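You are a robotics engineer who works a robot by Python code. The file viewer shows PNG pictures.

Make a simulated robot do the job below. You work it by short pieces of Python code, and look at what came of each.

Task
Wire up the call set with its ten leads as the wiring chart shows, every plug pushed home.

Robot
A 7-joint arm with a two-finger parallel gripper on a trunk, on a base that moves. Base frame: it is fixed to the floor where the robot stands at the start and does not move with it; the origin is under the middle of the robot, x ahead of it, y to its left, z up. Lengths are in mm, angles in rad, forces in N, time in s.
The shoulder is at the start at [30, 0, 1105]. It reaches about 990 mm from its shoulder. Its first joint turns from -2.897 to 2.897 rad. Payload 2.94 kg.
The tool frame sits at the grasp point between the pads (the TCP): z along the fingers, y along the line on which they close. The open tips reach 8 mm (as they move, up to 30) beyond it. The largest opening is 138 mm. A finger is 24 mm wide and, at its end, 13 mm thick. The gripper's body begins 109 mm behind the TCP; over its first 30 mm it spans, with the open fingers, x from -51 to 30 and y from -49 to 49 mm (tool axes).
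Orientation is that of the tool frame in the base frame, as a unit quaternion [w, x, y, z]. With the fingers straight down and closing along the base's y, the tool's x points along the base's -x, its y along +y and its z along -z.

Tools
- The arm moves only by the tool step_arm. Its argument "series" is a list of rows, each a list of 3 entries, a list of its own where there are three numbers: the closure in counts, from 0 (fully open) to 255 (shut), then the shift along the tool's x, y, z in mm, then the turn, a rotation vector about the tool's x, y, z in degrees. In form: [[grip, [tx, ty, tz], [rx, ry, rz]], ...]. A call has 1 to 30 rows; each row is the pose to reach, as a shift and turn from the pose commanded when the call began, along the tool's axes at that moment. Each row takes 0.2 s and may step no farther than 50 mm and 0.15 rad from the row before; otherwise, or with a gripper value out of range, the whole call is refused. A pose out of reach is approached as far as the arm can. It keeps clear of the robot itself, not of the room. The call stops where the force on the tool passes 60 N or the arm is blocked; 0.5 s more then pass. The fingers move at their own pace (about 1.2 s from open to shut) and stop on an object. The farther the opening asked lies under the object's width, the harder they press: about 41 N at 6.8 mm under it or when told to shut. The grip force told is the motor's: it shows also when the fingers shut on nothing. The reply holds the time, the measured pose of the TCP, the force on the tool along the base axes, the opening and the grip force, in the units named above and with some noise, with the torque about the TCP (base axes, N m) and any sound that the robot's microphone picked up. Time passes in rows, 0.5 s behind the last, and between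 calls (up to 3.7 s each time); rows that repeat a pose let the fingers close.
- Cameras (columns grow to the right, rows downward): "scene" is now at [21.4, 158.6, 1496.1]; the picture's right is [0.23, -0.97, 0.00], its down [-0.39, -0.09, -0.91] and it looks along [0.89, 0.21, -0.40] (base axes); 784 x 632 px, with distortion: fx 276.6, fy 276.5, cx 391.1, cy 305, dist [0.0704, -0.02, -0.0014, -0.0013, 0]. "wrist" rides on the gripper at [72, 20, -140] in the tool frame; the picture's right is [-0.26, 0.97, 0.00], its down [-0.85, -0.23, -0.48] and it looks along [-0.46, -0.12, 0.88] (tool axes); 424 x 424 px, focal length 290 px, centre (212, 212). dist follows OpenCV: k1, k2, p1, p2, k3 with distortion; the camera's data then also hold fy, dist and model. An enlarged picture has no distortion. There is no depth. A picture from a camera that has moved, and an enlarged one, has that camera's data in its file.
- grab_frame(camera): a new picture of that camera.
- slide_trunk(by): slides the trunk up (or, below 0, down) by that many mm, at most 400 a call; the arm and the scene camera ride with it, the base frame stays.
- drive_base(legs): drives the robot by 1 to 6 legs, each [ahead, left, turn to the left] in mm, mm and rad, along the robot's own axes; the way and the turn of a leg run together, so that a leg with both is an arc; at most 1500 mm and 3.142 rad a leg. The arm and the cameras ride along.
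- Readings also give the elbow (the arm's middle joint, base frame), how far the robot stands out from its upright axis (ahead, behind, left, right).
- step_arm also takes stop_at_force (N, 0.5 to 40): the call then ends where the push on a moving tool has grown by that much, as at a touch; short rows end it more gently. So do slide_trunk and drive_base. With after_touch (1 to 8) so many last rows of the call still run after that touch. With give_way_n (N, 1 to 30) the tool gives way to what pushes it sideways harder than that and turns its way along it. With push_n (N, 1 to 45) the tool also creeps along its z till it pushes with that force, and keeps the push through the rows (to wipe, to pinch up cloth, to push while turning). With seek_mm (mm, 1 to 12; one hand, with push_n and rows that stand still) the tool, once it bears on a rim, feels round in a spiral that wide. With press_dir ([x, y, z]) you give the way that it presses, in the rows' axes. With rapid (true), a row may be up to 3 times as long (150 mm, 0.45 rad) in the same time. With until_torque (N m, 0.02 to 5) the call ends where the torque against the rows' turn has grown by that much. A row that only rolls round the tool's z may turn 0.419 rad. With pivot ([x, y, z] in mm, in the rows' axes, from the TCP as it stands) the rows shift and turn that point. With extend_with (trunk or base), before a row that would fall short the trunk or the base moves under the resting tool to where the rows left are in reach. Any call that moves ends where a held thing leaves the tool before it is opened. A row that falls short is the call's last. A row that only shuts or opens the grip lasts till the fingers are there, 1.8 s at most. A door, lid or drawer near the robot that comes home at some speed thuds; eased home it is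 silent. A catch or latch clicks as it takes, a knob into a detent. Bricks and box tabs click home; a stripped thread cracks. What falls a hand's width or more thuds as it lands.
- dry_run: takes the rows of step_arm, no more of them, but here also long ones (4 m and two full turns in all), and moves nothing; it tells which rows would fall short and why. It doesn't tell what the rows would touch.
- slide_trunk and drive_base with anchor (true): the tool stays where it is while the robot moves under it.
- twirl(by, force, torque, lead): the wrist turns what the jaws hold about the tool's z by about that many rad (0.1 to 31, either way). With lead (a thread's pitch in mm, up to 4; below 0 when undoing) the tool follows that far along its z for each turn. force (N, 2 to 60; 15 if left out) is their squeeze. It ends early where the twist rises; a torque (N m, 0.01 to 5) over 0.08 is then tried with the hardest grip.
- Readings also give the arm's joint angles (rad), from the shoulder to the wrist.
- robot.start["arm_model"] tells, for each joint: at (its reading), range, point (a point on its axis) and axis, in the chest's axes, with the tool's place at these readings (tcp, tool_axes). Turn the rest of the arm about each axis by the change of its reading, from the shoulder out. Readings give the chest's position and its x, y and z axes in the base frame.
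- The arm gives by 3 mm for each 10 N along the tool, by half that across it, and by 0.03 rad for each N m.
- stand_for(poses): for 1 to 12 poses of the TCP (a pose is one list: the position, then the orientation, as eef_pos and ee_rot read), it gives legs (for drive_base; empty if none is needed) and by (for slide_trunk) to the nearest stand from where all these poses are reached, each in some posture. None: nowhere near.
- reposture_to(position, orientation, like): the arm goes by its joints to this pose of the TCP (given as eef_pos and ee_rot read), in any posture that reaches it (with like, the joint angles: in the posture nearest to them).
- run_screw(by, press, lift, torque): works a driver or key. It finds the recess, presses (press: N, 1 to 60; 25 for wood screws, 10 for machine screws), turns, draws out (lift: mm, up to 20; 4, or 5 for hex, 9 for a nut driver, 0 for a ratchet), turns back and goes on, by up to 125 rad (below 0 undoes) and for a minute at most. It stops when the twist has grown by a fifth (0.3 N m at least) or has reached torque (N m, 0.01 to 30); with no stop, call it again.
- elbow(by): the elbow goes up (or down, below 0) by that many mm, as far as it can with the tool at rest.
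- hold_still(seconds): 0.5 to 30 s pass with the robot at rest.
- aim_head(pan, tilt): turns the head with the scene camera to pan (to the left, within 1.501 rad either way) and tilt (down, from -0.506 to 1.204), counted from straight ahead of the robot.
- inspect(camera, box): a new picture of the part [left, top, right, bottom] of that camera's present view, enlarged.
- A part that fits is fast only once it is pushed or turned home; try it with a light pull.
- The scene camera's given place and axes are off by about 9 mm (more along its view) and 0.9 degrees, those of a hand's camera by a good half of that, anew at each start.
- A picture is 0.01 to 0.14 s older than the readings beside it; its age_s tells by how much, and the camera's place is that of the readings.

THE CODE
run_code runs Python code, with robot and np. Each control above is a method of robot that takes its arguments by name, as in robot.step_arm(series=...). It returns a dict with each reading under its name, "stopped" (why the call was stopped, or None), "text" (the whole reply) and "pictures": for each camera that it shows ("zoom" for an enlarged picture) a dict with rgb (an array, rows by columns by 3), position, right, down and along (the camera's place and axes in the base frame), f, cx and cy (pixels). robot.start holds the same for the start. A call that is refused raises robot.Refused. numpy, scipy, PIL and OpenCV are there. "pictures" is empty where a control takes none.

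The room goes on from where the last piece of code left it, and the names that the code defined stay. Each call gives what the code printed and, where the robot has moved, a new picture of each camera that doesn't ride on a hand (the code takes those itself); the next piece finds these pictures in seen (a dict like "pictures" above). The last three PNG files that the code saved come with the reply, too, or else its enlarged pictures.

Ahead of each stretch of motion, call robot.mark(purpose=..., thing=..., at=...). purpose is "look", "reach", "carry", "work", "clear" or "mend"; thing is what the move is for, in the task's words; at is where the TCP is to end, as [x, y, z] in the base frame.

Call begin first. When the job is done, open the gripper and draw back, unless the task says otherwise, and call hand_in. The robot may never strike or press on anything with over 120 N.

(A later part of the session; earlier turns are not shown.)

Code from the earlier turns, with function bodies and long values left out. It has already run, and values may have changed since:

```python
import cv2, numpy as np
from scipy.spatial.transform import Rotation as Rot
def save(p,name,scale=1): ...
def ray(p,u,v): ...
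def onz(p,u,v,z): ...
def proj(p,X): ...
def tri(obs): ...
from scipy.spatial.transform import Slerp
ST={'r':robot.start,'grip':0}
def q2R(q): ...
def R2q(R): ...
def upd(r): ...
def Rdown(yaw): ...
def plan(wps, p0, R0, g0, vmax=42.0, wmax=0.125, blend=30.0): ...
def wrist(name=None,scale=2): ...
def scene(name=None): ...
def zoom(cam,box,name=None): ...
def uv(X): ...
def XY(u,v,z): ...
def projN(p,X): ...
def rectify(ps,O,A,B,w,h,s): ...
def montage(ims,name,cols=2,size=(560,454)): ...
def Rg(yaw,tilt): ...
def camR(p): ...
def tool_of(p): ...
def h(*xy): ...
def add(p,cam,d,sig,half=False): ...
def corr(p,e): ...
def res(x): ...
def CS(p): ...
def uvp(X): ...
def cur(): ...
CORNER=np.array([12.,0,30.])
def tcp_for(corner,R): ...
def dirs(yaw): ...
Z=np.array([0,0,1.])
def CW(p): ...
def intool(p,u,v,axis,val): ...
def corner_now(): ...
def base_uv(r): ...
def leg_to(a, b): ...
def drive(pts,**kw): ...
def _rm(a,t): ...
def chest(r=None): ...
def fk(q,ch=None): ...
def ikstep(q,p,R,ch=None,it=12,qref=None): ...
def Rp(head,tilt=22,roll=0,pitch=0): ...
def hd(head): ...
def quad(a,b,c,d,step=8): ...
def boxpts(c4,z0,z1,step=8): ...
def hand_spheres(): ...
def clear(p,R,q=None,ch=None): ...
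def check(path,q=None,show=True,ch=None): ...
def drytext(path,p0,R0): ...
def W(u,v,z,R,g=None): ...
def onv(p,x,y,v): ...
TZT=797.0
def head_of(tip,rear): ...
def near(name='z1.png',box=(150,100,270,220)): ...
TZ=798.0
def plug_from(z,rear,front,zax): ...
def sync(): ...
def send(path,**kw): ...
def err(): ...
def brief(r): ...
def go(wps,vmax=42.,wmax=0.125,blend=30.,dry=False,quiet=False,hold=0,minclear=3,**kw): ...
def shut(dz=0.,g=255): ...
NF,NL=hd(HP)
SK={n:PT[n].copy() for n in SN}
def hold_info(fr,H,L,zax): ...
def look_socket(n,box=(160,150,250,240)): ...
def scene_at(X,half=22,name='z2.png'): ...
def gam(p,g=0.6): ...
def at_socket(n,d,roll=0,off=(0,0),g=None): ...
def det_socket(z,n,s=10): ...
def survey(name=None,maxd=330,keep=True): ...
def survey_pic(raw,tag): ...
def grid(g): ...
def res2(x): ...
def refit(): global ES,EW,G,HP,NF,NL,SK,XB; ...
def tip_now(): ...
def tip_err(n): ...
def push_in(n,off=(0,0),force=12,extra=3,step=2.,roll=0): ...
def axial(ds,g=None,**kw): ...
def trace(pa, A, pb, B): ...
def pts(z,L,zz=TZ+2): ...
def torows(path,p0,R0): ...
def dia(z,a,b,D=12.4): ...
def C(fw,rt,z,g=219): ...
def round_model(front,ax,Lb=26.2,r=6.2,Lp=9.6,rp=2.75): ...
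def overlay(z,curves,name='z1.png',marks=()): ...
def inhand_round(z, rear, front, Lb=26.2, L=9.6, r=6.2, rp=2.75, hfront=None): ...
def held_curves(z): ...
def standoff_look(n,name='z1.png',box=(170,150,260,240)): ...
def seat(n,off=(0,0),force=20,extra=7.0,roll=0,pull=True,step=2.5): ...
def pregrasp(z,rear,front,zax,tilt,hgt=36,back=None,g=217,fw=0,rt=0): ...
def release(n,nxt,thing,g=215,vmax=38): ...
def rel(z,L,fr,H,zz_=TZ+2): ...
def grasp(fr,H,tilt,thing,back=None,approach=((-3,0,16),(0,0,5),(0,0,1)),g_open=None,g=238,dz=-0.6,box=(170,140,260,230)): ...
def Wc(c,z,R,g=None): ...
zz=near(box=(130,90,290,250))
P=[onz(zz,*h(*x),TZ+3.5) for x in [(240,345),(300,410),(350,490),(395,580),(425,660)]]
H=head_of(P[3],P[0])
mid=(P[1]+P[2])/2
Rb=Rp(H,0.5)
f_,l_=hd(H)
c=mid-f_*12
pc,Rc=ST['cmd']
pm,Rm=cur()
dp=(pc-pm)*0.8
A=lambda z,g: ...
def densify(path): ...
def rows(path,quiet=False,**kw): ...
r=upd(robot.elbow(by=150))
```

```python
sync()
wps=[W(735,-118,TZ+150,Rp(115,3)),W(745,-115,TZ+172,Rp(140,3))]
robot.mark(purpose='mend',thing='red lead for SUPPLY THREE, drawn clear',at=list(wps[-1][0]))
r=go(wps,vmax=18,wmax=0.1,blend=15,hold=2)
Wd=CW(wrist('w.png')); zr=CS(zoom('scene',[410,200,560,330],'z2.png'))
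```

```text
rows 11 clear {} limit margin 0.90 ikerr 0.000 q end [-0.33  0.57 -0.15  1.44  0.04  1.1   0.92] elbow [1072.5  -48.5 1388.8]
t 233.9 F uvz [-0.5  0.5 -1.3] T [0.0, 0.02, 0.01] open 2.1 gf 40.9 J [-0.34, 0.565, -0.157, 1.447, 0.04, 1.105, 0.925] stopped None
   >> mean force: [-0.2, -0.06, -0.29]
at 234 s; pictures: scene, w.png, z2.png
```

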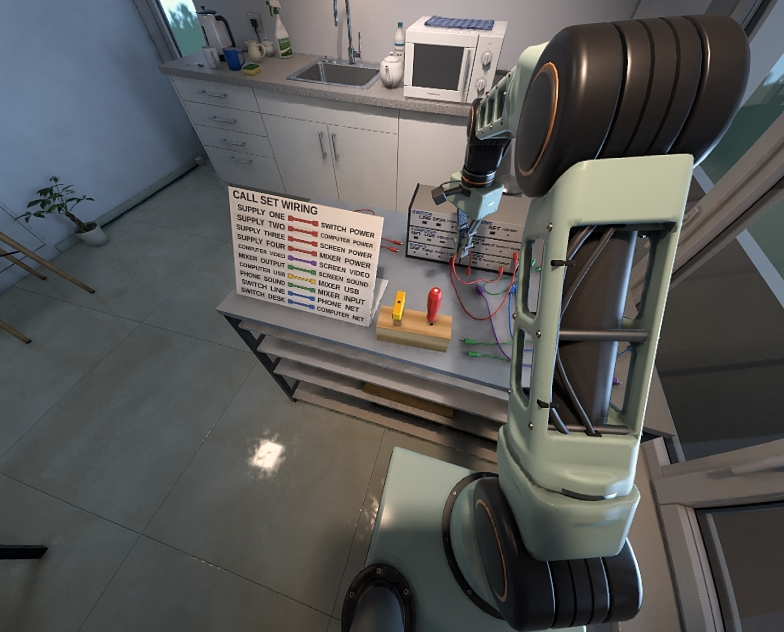

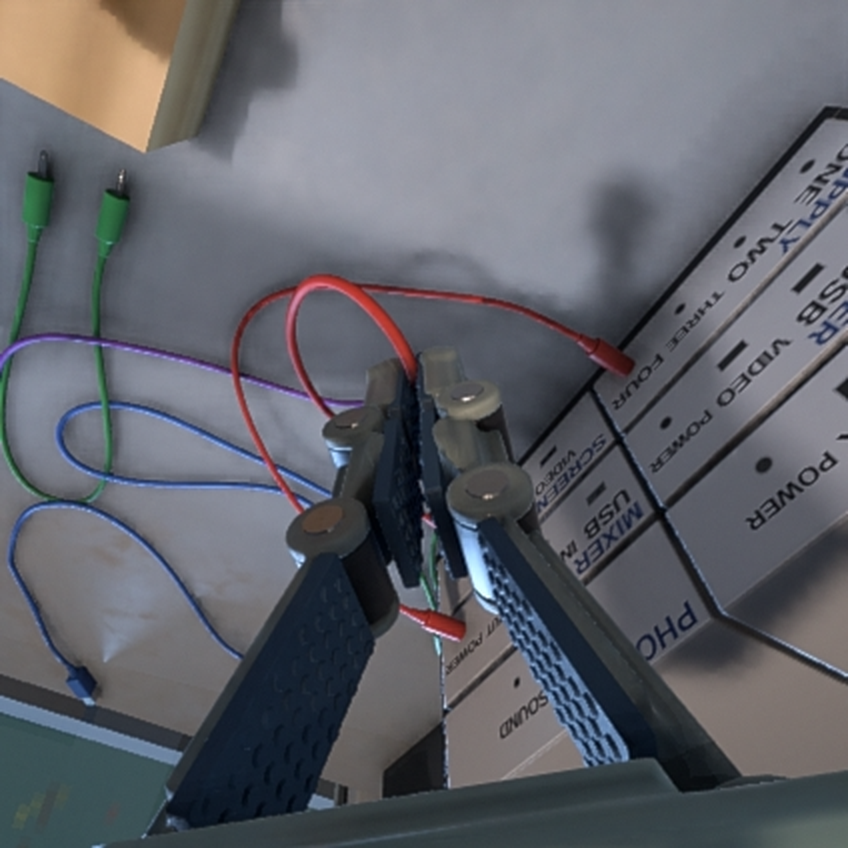

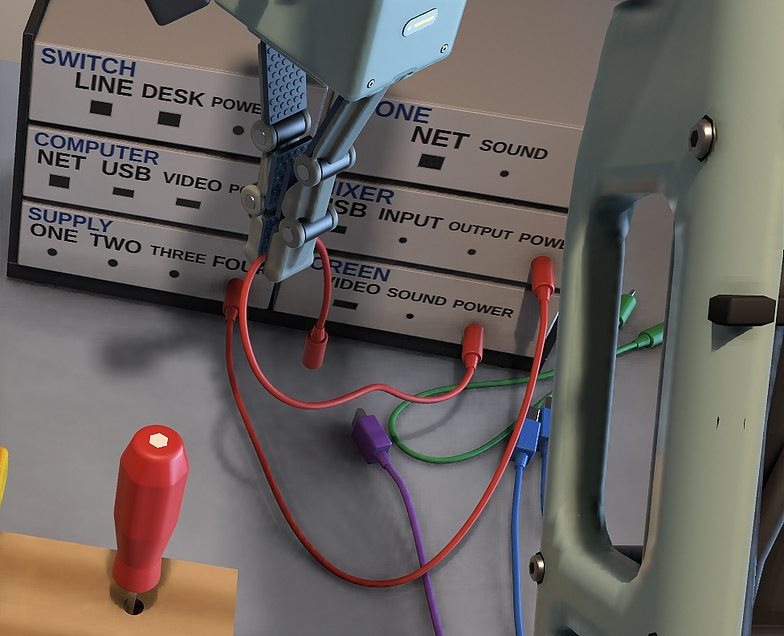

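```python
import inspect as _i
print(cur()); print(corner_now()); print(uvp(corner_now()) if True else None)
s=scene(); w=wrist('w1.png')
```

```text
(array([ 731.4708,  153.7646, 1001.3991]), Rotation.from_matrix(array([[ 0.9391, -0.3393, -0.0537],
                            [-0.3386, -0.9407,  0.0225],
                            [-0.0581, -0.003 , -0.9983]])))
[741.1301 150.3772 970.7524]
[ 747.3 -116.1  970.8]
at 234 s; pictures: w1.png
```

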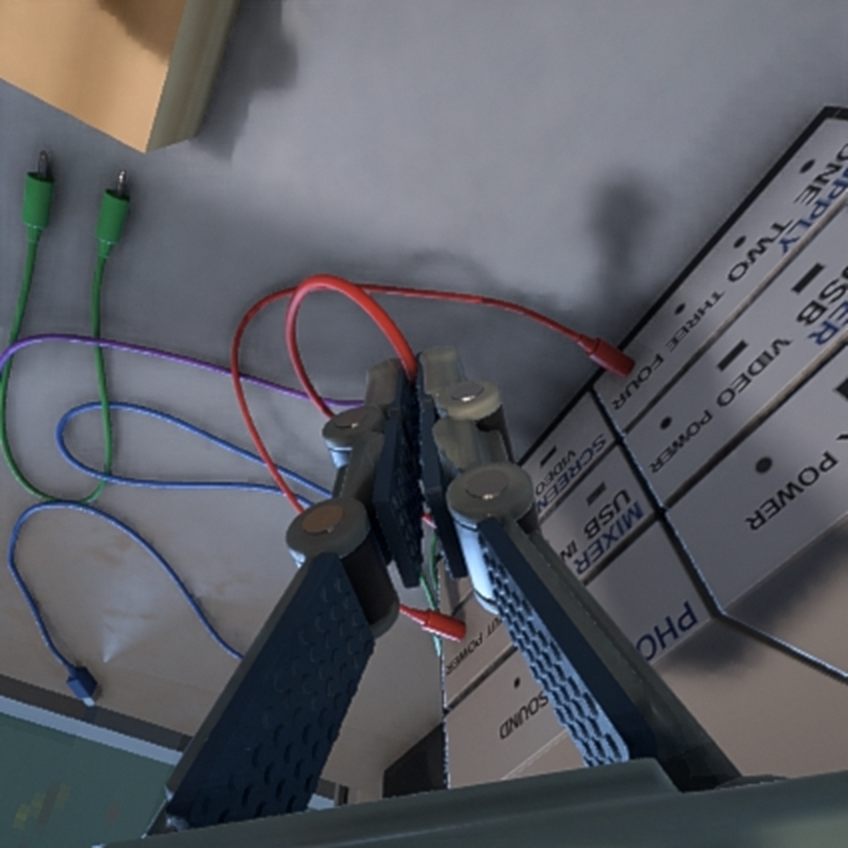

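```python
s=scene('s1.png')
z=zoom('scene',(230,200,530,440),'z1.png')
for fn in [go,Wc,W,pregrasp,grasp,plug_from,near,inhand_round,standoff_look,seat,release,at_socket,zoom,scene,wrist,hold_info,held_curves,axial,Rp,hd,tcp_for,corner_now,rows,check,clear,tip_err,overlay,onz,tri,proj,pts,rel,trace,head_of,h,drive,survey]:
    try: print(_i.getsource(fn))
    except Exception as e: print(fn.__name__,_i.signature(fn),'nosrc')
```

```text
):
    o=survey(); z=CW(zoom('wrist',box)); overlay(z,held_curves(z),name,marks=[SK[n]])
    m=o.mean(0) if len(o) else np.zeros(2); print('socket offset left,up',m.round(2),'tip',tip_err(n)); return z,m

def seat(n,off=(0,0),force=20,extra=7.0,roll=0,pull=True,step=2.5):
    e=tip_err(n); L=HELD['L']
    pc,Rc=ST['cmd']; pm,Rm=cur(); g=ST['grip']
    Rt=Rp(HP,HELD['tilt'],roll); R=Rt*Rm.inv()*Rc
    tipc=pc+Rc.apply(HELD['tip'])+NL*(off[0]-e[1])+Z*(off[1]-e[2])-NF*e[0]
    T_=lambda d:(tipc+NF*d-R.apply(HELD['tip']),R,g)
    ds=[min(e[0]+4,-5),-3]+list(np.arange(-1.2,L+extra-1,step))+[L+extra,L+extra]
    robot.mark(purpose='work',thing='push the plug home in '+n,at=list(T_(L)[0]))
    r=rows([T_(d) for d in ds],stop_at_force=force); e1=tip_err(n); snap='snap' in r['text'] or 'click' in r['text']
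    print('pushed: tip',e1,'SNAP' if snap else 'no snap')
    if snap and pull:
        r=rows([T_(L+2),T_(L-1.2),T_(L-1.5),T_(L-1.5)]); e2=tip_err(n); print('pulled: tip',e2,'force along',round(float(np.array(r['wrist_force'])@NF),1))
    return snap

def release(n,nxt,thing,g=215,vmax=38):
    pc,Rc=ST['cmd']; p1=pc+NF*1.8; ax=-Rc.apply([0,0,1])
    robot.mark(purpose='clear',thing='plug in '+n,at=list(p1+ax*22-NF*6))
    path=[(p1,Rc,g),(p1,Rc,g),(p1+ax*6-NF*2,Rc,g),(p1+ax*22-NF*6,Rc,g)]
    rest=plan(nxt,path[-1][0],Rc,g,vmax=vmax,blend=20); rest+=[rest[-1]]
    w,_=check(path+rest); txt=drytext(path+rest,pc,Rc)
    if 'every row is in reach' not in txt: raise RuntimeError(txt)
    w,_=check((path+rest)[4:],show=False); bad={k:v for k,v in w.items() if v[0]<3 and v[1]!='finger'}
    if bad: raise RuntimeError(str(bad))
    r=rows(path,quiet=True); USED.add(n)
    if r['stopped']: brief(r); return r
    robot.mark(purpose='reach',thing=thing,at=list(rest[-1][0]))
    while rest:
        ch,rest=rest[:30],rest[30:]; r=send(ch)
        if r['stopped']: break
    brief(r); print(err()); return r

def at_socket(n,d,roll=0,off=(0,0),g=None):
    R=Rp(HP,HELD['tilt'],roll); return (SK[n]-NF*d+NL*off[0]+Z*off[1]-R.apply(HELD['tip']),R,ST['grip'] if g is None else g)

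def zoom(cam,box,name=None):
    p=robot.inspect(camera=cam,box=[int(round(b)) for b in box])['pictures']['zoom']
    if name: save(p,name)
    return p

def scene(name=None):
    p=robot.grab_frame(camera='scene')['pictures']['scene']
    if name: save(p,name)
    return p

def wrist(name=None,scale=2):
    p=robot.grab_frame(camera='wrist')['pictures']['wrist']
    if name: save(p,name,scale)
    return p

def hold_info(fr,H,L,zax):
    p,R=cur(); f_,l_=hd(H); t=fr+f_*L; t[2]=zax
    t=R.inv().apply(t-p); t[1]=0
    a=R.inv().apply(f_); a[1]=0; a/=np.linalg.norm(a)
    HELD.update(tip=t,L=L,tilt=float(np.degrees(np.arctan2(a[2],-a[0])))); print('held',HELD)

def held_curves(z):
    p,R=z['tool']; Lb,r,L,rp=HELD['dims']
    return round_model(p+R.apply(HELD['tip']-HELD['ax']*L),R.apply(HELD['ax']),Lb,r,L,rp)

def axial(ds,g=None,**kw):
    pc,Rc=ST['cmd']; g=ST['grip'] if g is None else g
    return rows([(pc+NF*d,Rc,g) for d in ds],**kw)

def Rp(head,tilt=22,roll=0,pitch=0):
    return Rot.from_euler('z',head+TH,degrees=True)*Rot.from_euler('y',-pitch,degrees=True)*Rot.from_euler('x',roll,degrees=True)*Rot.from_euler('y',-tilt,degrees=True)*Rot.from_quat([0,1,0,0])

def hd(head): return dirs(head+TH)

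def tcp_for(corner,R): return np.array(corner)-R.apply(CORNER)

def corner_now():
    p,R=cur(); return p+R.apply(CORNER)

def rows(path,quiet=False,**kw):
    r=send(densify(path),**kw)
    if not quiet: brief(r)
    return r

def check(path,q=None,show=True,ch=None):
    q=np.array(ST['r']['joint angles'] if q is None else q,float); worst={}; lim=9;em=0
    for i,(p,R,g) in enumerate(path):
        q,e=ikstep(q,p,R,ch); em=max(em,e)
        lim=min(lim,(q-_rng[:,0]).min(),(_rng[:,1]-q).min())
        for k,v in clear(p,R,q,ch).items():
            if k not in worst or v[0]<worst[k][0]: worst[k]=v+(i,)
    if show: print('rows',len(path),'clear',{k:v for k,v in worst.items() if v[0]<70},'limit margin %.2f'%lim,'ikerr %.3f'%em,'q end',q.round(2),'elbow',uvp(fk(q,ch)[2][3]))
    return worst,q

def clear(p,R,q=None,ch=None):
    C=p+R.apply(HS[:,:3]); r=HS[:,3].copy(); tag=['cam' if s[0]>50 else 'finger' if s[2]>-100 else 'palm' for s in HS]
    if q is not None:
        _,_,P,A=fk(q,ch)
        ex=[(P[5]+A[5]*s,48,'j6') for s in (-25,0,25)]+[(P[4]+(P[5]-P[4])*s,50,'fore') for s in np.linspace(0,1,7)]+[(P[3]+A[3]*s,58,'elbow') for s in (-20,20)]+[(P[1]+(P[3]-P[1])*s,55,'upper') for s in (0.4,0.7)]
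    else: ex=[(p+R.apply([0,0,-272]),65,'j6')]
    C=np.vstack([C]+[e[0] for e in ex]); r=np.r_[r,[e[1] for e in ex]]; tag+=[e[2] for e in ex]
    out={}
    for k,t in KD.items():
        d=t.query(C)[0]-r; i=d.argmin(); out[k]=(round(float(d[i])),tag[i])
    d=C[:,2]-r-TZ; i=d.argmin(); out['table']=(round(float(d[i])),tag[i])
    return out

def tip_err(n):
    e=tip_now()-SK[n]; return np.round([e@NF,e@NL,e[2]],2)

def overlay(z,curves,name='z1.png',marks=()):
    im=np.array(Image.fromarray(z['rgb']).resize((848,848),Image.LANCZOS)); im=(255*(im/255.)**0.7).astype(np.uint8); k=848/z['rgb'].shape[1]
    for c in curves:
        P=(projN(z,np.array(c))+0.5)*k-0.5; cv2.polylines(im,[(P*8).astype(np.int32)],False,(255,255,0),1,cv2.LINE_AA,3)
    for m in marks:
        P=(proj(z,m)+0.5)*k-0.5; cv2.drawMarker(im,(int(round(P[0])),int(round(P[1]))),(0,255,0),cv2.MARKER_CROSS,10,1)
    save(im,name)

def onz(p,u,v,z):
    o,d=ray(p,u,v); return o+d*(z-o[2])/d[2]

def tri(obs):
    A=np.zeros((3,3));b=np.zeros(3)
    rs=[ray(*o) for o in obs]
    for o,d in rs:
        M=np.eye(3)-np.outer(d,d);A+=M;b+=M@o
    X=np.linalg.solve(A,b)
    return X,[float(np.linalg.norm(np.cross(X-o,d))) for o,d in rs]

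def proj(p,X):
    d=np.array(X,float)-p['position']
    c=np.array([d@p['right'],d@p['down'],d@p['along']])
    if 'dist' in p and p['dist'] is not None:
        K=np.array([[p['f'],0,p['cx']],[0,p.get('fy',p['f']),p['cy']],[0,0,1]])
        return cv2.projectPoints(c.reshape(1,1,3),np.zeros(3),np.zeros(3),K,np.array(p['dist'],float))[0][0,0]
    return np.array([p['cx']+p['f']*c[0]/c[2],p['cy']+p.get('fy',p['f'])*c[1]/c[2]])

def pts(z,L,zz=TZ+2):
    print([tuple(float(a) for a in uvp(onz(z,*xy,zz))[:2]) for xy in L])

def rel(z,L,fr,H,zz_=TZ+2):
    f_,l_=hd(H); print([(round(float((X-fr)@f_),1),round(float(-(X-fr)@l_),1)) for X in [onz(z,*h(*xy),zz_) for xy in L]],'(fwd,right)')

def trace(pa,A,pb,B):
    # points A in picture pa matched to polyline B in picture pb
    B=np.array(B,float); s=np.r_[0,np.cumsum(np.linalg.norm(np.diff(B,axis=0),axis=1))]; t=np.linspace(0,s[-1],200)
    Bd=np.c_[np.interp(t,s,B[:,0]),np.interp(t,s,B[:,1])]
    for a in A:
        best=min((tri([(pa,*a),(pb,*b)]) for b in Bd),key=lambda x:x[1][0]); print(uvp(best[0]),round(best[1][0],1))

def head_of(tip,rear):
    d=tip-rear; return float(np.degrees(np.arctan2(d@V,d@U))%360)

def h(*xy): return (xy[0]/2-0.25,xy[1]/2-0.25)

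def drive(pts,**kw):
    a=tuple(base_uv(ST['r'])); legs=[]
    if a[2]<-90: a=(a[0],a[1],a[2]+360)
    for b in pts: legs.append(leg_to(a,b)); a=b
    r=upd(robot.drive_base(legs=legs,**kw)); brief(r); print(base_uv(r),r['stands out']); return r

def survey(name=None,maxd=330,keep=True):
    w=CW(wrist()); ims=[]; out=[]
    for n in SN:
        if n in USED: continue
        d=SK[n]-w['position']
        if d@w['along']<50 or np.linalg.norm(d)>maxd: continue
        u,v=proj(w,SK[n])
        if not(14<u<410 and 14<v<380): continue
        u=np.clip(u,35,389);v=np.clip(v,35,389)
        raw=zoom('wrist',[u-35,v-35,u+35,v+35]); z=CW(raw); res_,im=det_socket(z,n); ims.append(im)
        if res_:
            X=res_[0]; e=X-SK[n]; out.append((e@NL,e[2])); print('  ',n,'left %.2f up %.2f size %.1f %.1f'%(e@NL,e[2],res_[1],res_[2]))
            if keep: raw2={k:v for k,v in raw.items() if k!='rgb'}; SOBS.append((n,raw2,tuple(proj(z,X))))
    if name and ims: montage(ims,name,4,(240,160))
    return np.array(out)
at 234 s; pictures: s1.png, z1.png
```

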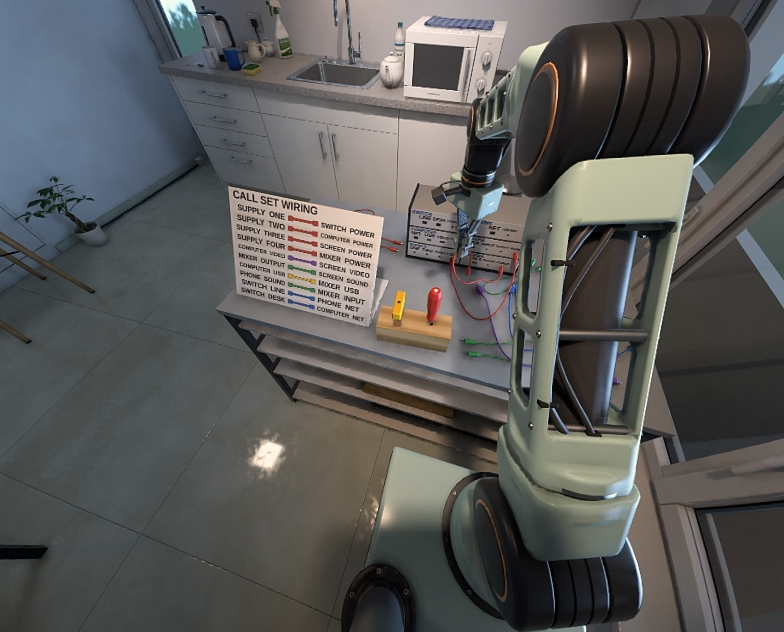

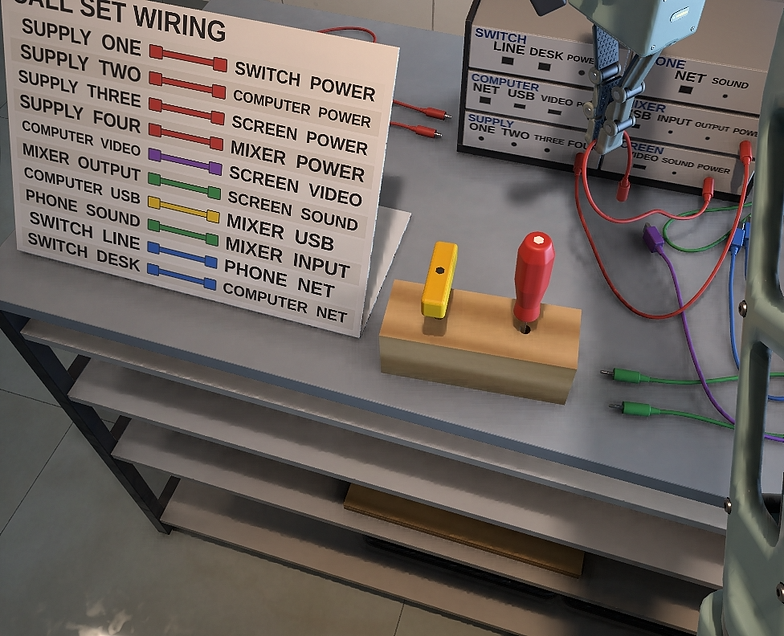

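```python
z=zoom('scene',(430,220,530,320),'z1.png')
print(CORNER, ST['grip'])
```

```text
[12.  0. 30.] 255
at 234 s; pictures: z1.png
```

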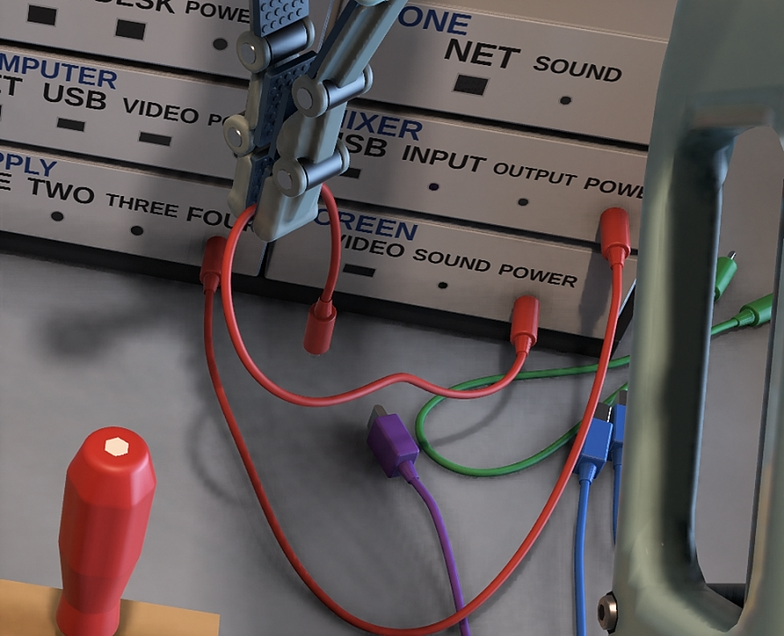

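```python
zc=CS(z); c=corner_now(); f_,l_=hd(140)
for px in [(318,352),(323,303),(335,250),(325,190)]:
    o,d=ray(zc,*px); t=((c-o)@l_)/(d@l_); X=o+d*t; print(px,uvp(X),round(X[2]-TZ))
w=CW(wrist())
pts(w,[h(*p) for p in [(480,300),(400,291),(330,286),(260,305),(236,360),(255,440),(300,510)]],TZ+2)
wps=[W(762,-124,TZ+160,Rp(180,3)),W(775,-126,TZ+110,Rp(203,3)),W(792,-120,TZ+40,Rp(205,3)),W(795,-118,TZ+12,Rp(205,3))]
p=go(wps,dry=True,vmax=25)
```

```text
(318, 352) [691.3 -69.1 860. ] 62
(323, 303) [697.4 -74.3 896.3] 98
(335, 250) [700.1 -76.5 930.4] 132
(325, 190) [714.9 -88.9 973.4] 175
[(689.5, -103.9), (732.1, -81.2), (767.8, -60.2), (796.4, -26.2), (792.4, 15.0), (755.6, 62.8), (700.3, 100.1)]
rows 15 clear {'block': (65, 'finger', 14), 'red': (-5, 'cam', 13), 'yel': (67, 'palm', 14), 'table': (38, 'finger', 14)} limit margin 0.80 ikerr 0.000 q end [-0.18  0.69  0.09  1.76 -0.09  0.64 -0.08] elbow [1033.3  -31.3 1359.8]
every row is in reach
at 234 s; pictures: scene
```

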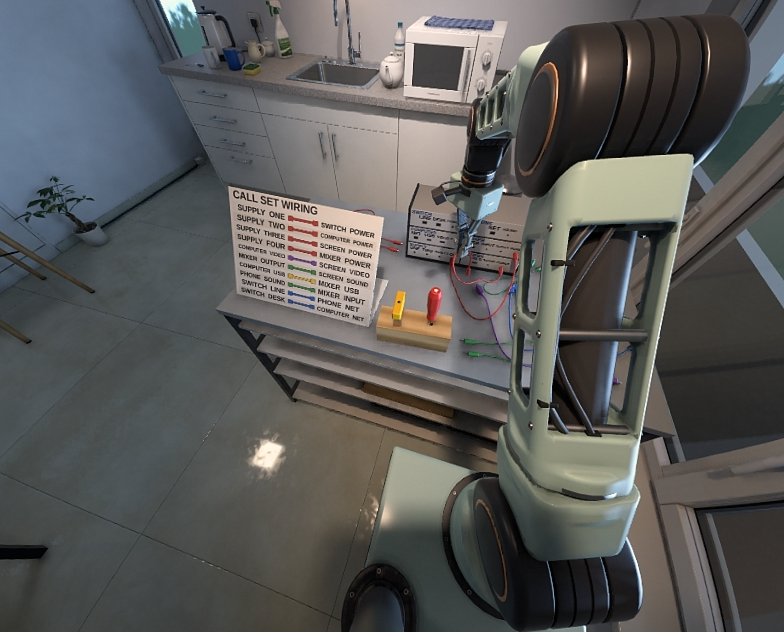

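```python
wps=[W(760,-124,TZ+160,Rp(180,3)),W(768,-126,TZ+110,Rp(208,1)),W(774,-122,TZ+40,Rp(212,-2)),W(774,-120,TZ+12,Rp(212,-2))]
p=go(wps,dry=True,vmax=25)
w_,_=check(p,show=False)
if min(v[0] for v in w_.values())>12:
    robot.mark(purpose='carry',thing='free plug of the red lead, laid in front of SUPPLY THREE',at=list(wps[-1][0]))
    go(wps,vmax=22,hold=1); wrist('w1.png'); z=zoom('scene',(410,220,530,340),'z1.png')
```

```text
rows 15 clear {'red': (20, 'cam', 13), 'table': (37, 'finger', 14)} limit margin 0.91 ikerr 0.000 q end [-0.18  0.79  0.11  1.57 -0.12  0.82 -0.18] elbow [1010.2  -36.6 1333.7]
every row is in reach
rows 17 clear {'red': (20, 'cam', 14), 'table': (37, 'finger', 15)} limit margin 0.91 ikerr 0.000 q end [-0.18  0.79  0.11  1.57 -0.12  0.82 -0.18] elbow [1010.2  -36.5 1333.7]
t 238.0 F uvz [-0.8  0.3  0.1] T [-0.01, 0.03, 0.0] open 2.1 gf 40.4 J [-0.178, 0.789, 0.115, 1.567, -0.122, 0.829, -0.18] stopped None
at 238 s; pictures: scene, w1.png, z1.png
```

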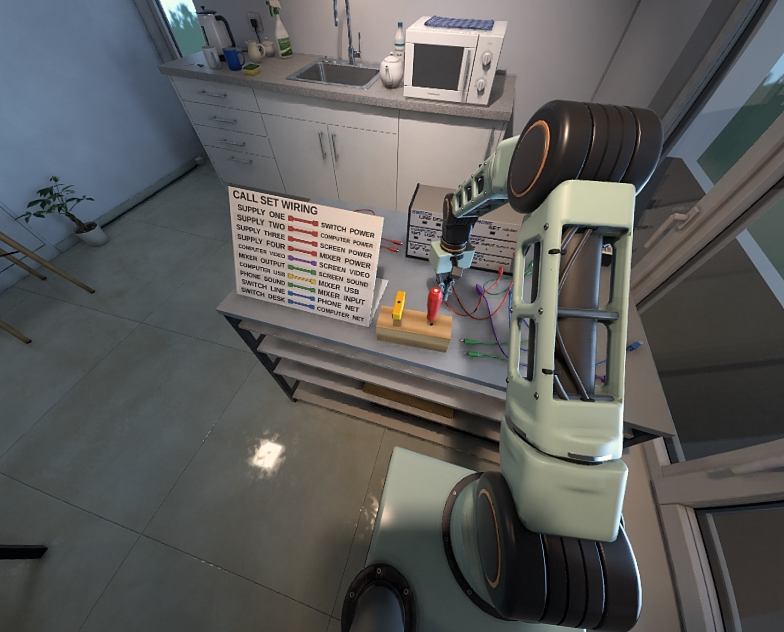

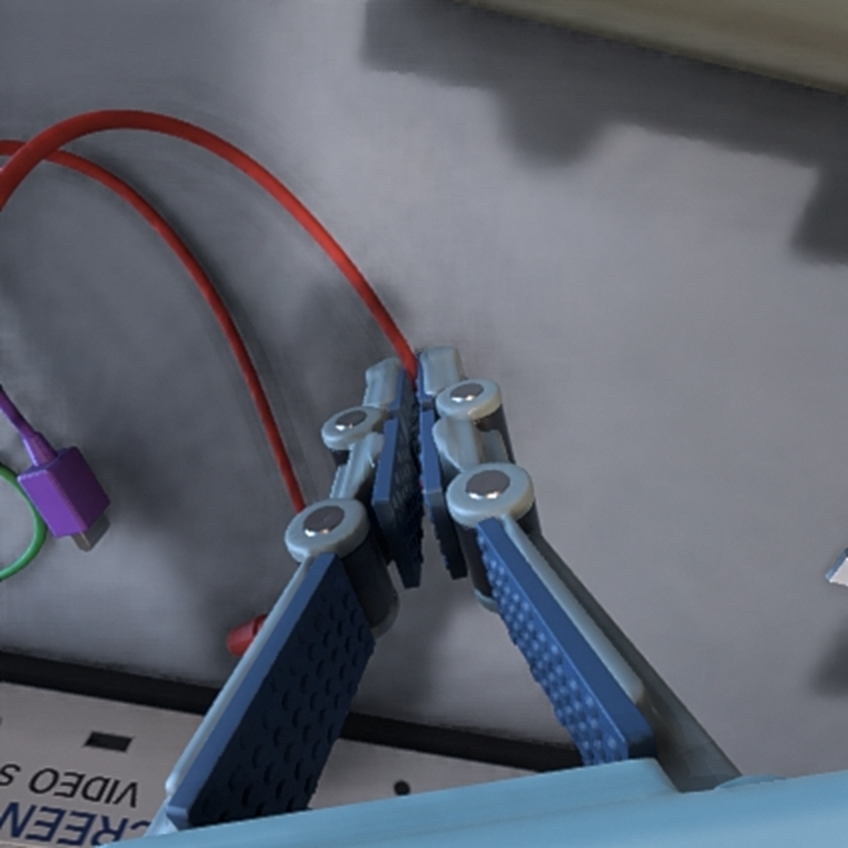

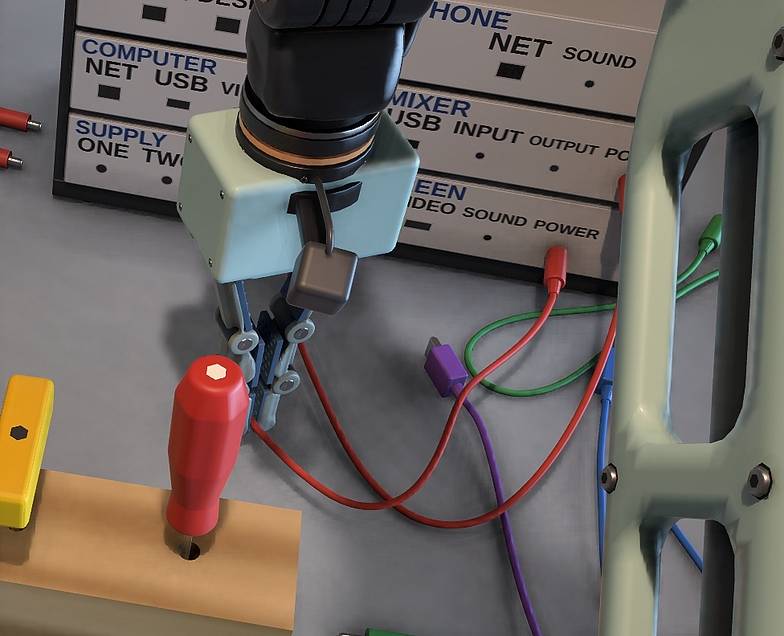

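```python
z=near('z1.png',box=(90,230,230,370))
w=CW(wrist())
pts(w,[h(*p) for p in [(232,642),(262,630)]],TZ+6)
print(proj(w,SK['FOUR'])*2, proj(w,SK['FOUR']-NF*26)*2, proj(w,SK['THREE'])*2)
```

```text
[(628.3, -85.6), (638.8, -96.5)]
[300.7667 769.986 ] [311.7934 727.6867] [404.1738 786.8262]
at 238 s; pictures: z1.png
```

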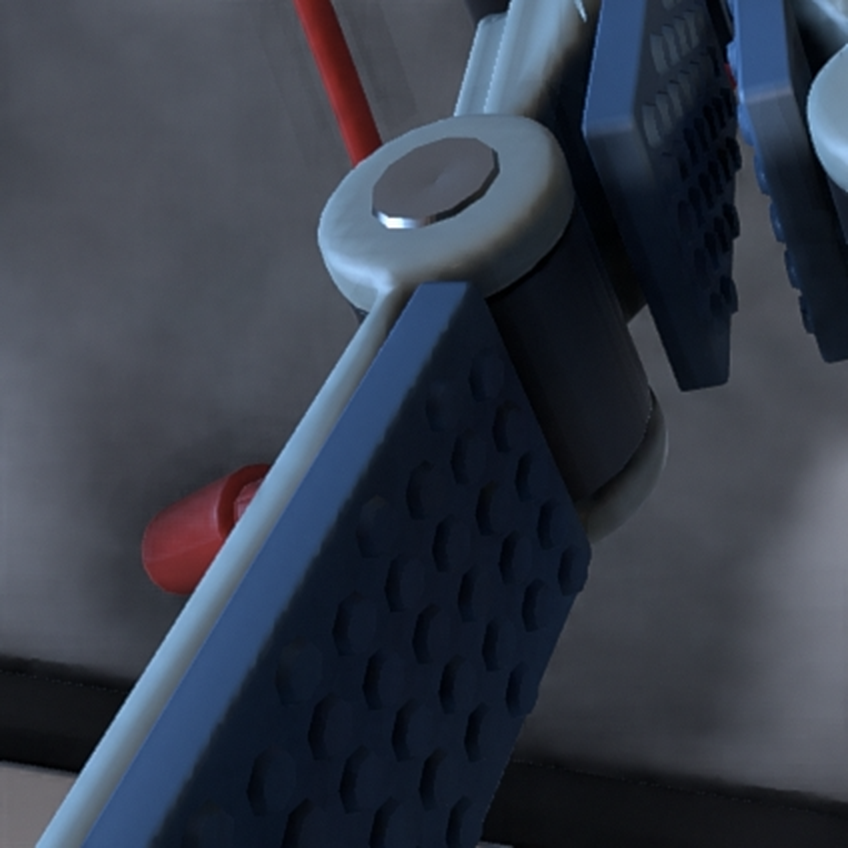

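```python
fr,H=plug_from(z,(250,508),(172,556),TZ+6.2)
zz=zoom('scene',(440,250,480,290),'z2.png')
z3=near('z3.png',box=(160,160,280,280))
```

```text
rear [640.2 -96.6 804.2] front [628.  -87.9 804.2] len 15.0 head 144.2
at 238 s; pictures: z2.png, z3.png
```

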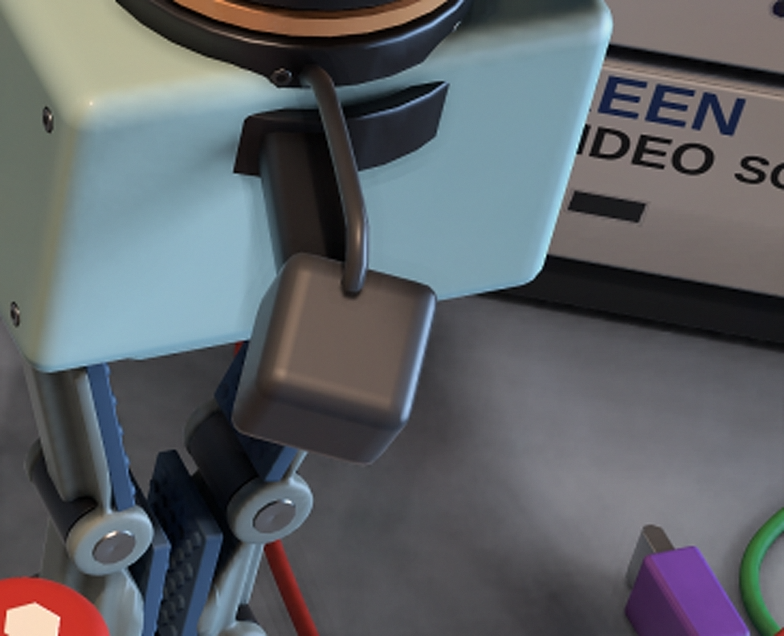

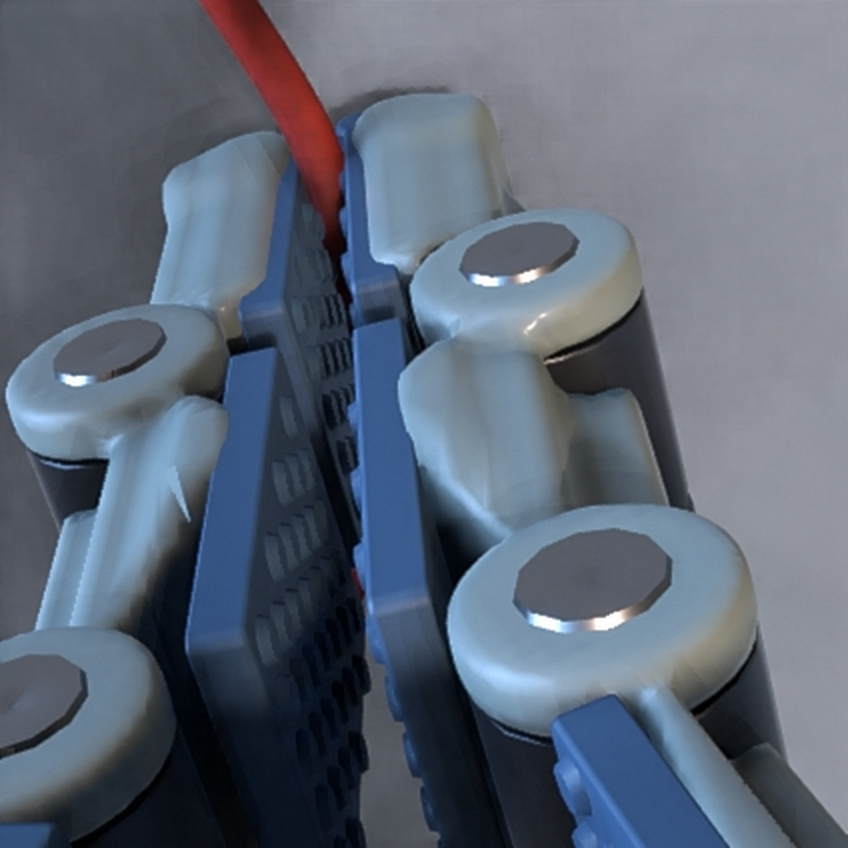

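```python
wps=[W(760,-122,TZ+60,Rp(212,-2)),W(752,-128,TZ+140,Rp(212,0)),W(756,-148,TZ+145,Rp(212,0))]
robot.mark(purpose='mend',thing='free plug of the red lead, lifted over the other red lead',at=list(wps[-1][0]))
go(wps,vmax=22,hold=1); wrist('w1.png'); z=zoom('scene',(410,220,530,340),'z1.png')
```

```text
rows 10 clear {'red': (23, 'cam', 0), 'table': (46, 'finger', 0)} limit margin 0.91 ikerr 0.000 q end [-0.2   0.63  0.14  1.42 -0.09  1.1  -0.17] elbow [1049.7  -33.3 1374.3]
t 240.4 F uvz [-0.5 -0.1  0.1] T [0.03, 0.02, -0.02] open 2.1 gf 40.7 J [-0.197, 0.634, 0.141, 1.414, -0.093, 1.107, -0.173] stopped None
at 241 s; pictures: scene, w1.png, z1.png
```

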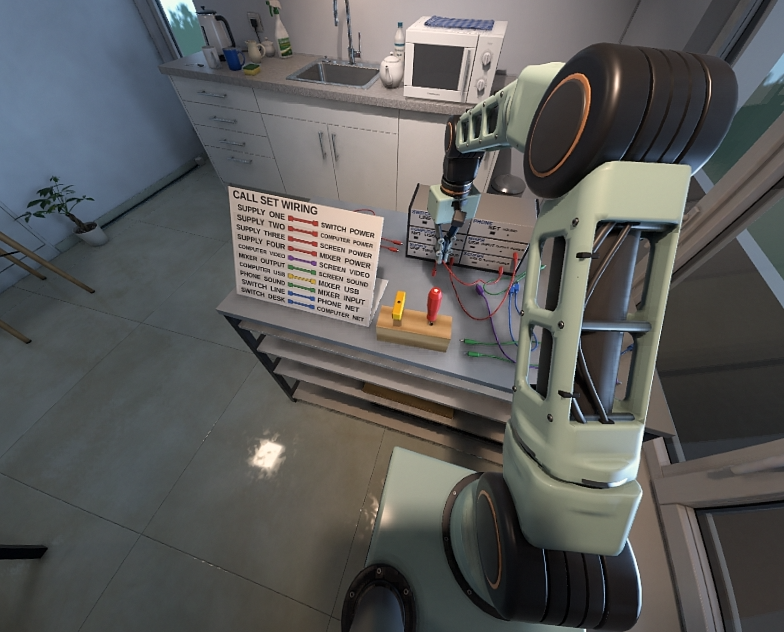

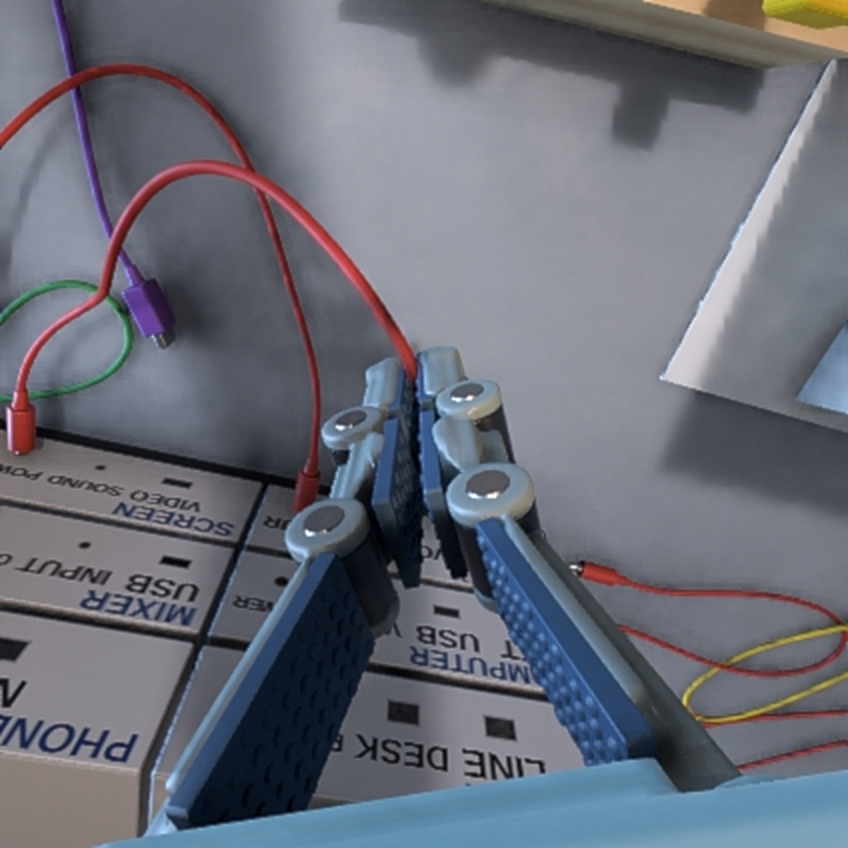

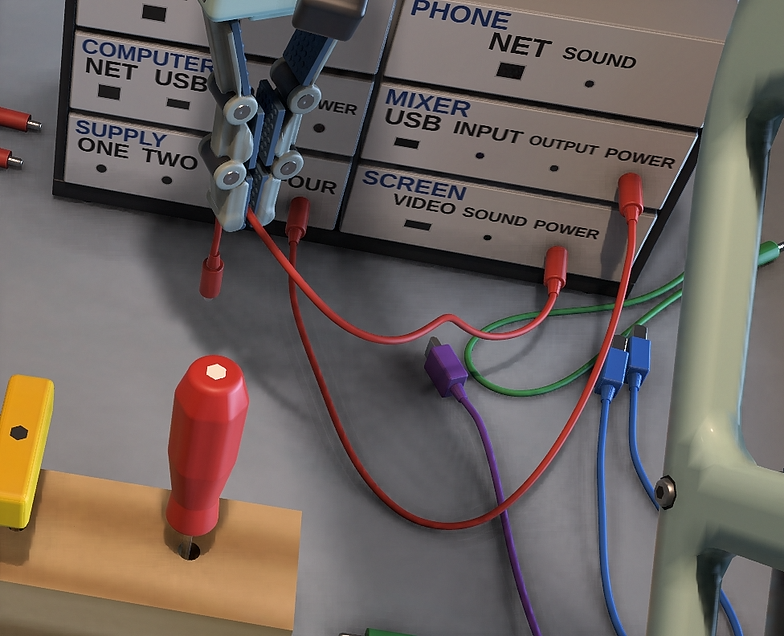

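```python
wps=[W(756,-152,TZ+105,Rp(220,0)),W(768,-146,TZ+50,Rp(224,-2)),W(772,-143,TZ+10,Rp(224,-2))]
robot.mark(purpose='carry',thing='free plug of the red lead, laid in front of SUPPLY THREE',at=list(wps[-1][0]))
go(wps,vmax=22,hold=1); wrist('w1.png'); z=zoom('scene',(400,220,520,340),'z1.png')
```

```text
rows 9 clear {'red': (23, 'cam', 7), 'yel': (68, 'palm', 7), 'table': (35, 'finger', 7)} limit margin 0.93 ikerr 0.000 q end [-0.2   0.81  0.15  1.54 -0.17  0.84 -0.31] elbow [1006.9  -44.3 1327.4]
t 243.6 F uvz [-0.1  0.1 -0.5] T [0.03, 0.0, 0.02] open 2.1 gf 40.8 J [-0.202, 0.808, 0.15, 1.548, -0.175, 0.831, -0.304] stopped None
at 244 s; pictures: scene, w1.png, z1.png
```

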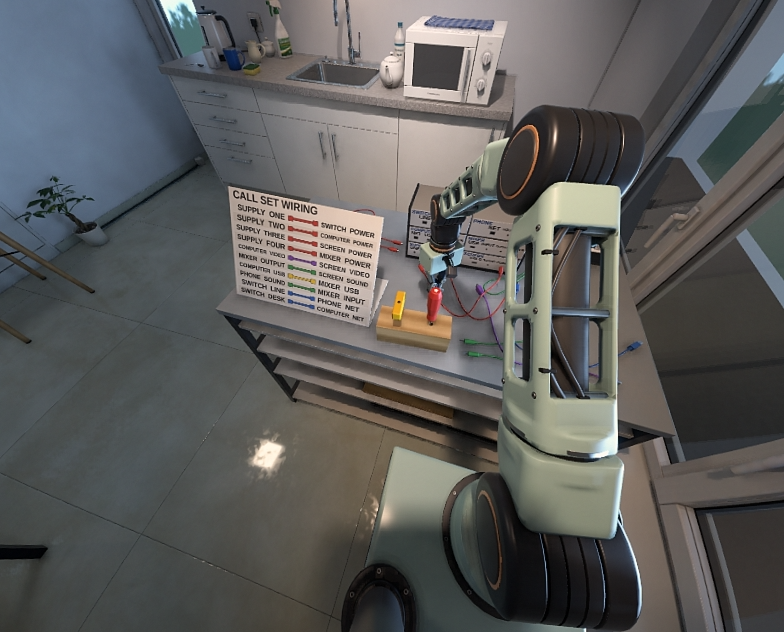

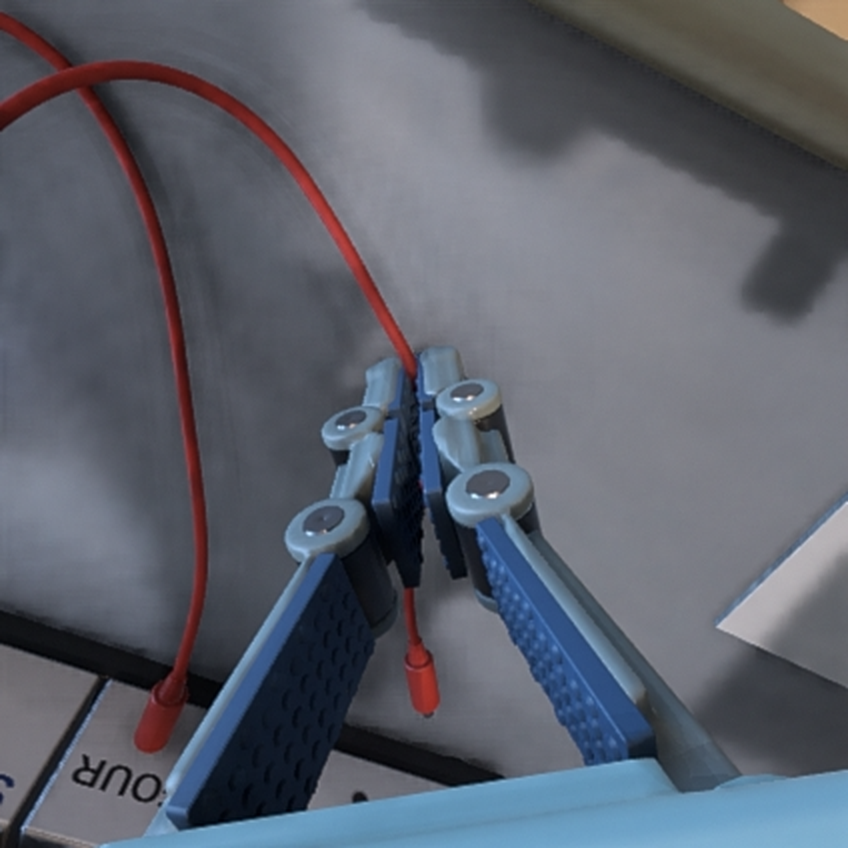

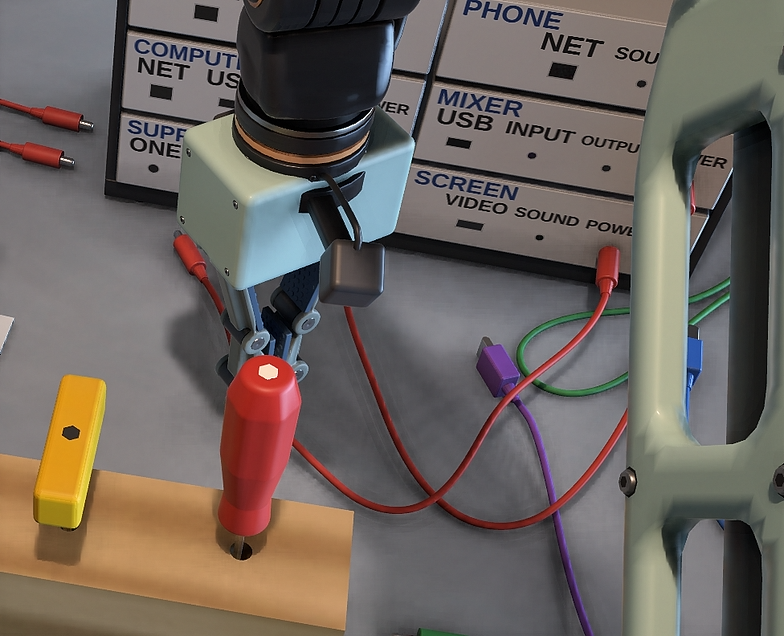

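```python
w=CW(wrist())
wp,H=pregrasp(w,h(419,658),h(427,708),TZ+6.2,16.5,hgt=40)
pc,Rc=ST['cmd']
robot.mark(purpose='clear',thing='cable of the red lead',at=list(pc+Z*22))
path=[(pc,Rc,217),(pc+Z*8,Rc,217),(pc+Z*22+hd(224)[0]*4,Rc,217)]
rest=plan([wp],path[-1][0],Rc,217,vmax=30); rest+=[rest[-1]]
w_,_=check(path+rest); print(drytext(path+rest,pc,Rc))
if min(v[0] for v in w_.values())>8:
    rows(path,quiet=True)
    robot.mark(purpose='reach',thing='free plug of the red lead',at=list(wp[0]))
    rows(rest); wrist('w1.png'); z=near()
```

```text
plug front [ 633.  -227.8  804.2] heading 215.5
rows 10 clear {'stack': (15, 'palm', 8), 'red': (23, 'cam', 0), 'yel': (68, 'palm', 0), 'table': (35, 'finger', 0)} limit margin 1.03 ikerr 0.000 q end [-0.19  0.88  0.18  1.32 -0.09  0.67 -0.24] elbow [ 991.1  -46.1 1306. ]
every row is in reach
t 246.5 F uvz [-0.6  0.1 -0.4] T [0.03, 0.0, 0.01] open 20.7 gf 0.0 J [-0.194, 0.883, 0.18, 1.312, -0.094, 0.684, -0.236] stopped None
at 247 s; pictures: scene, w1.png, z1.png
```

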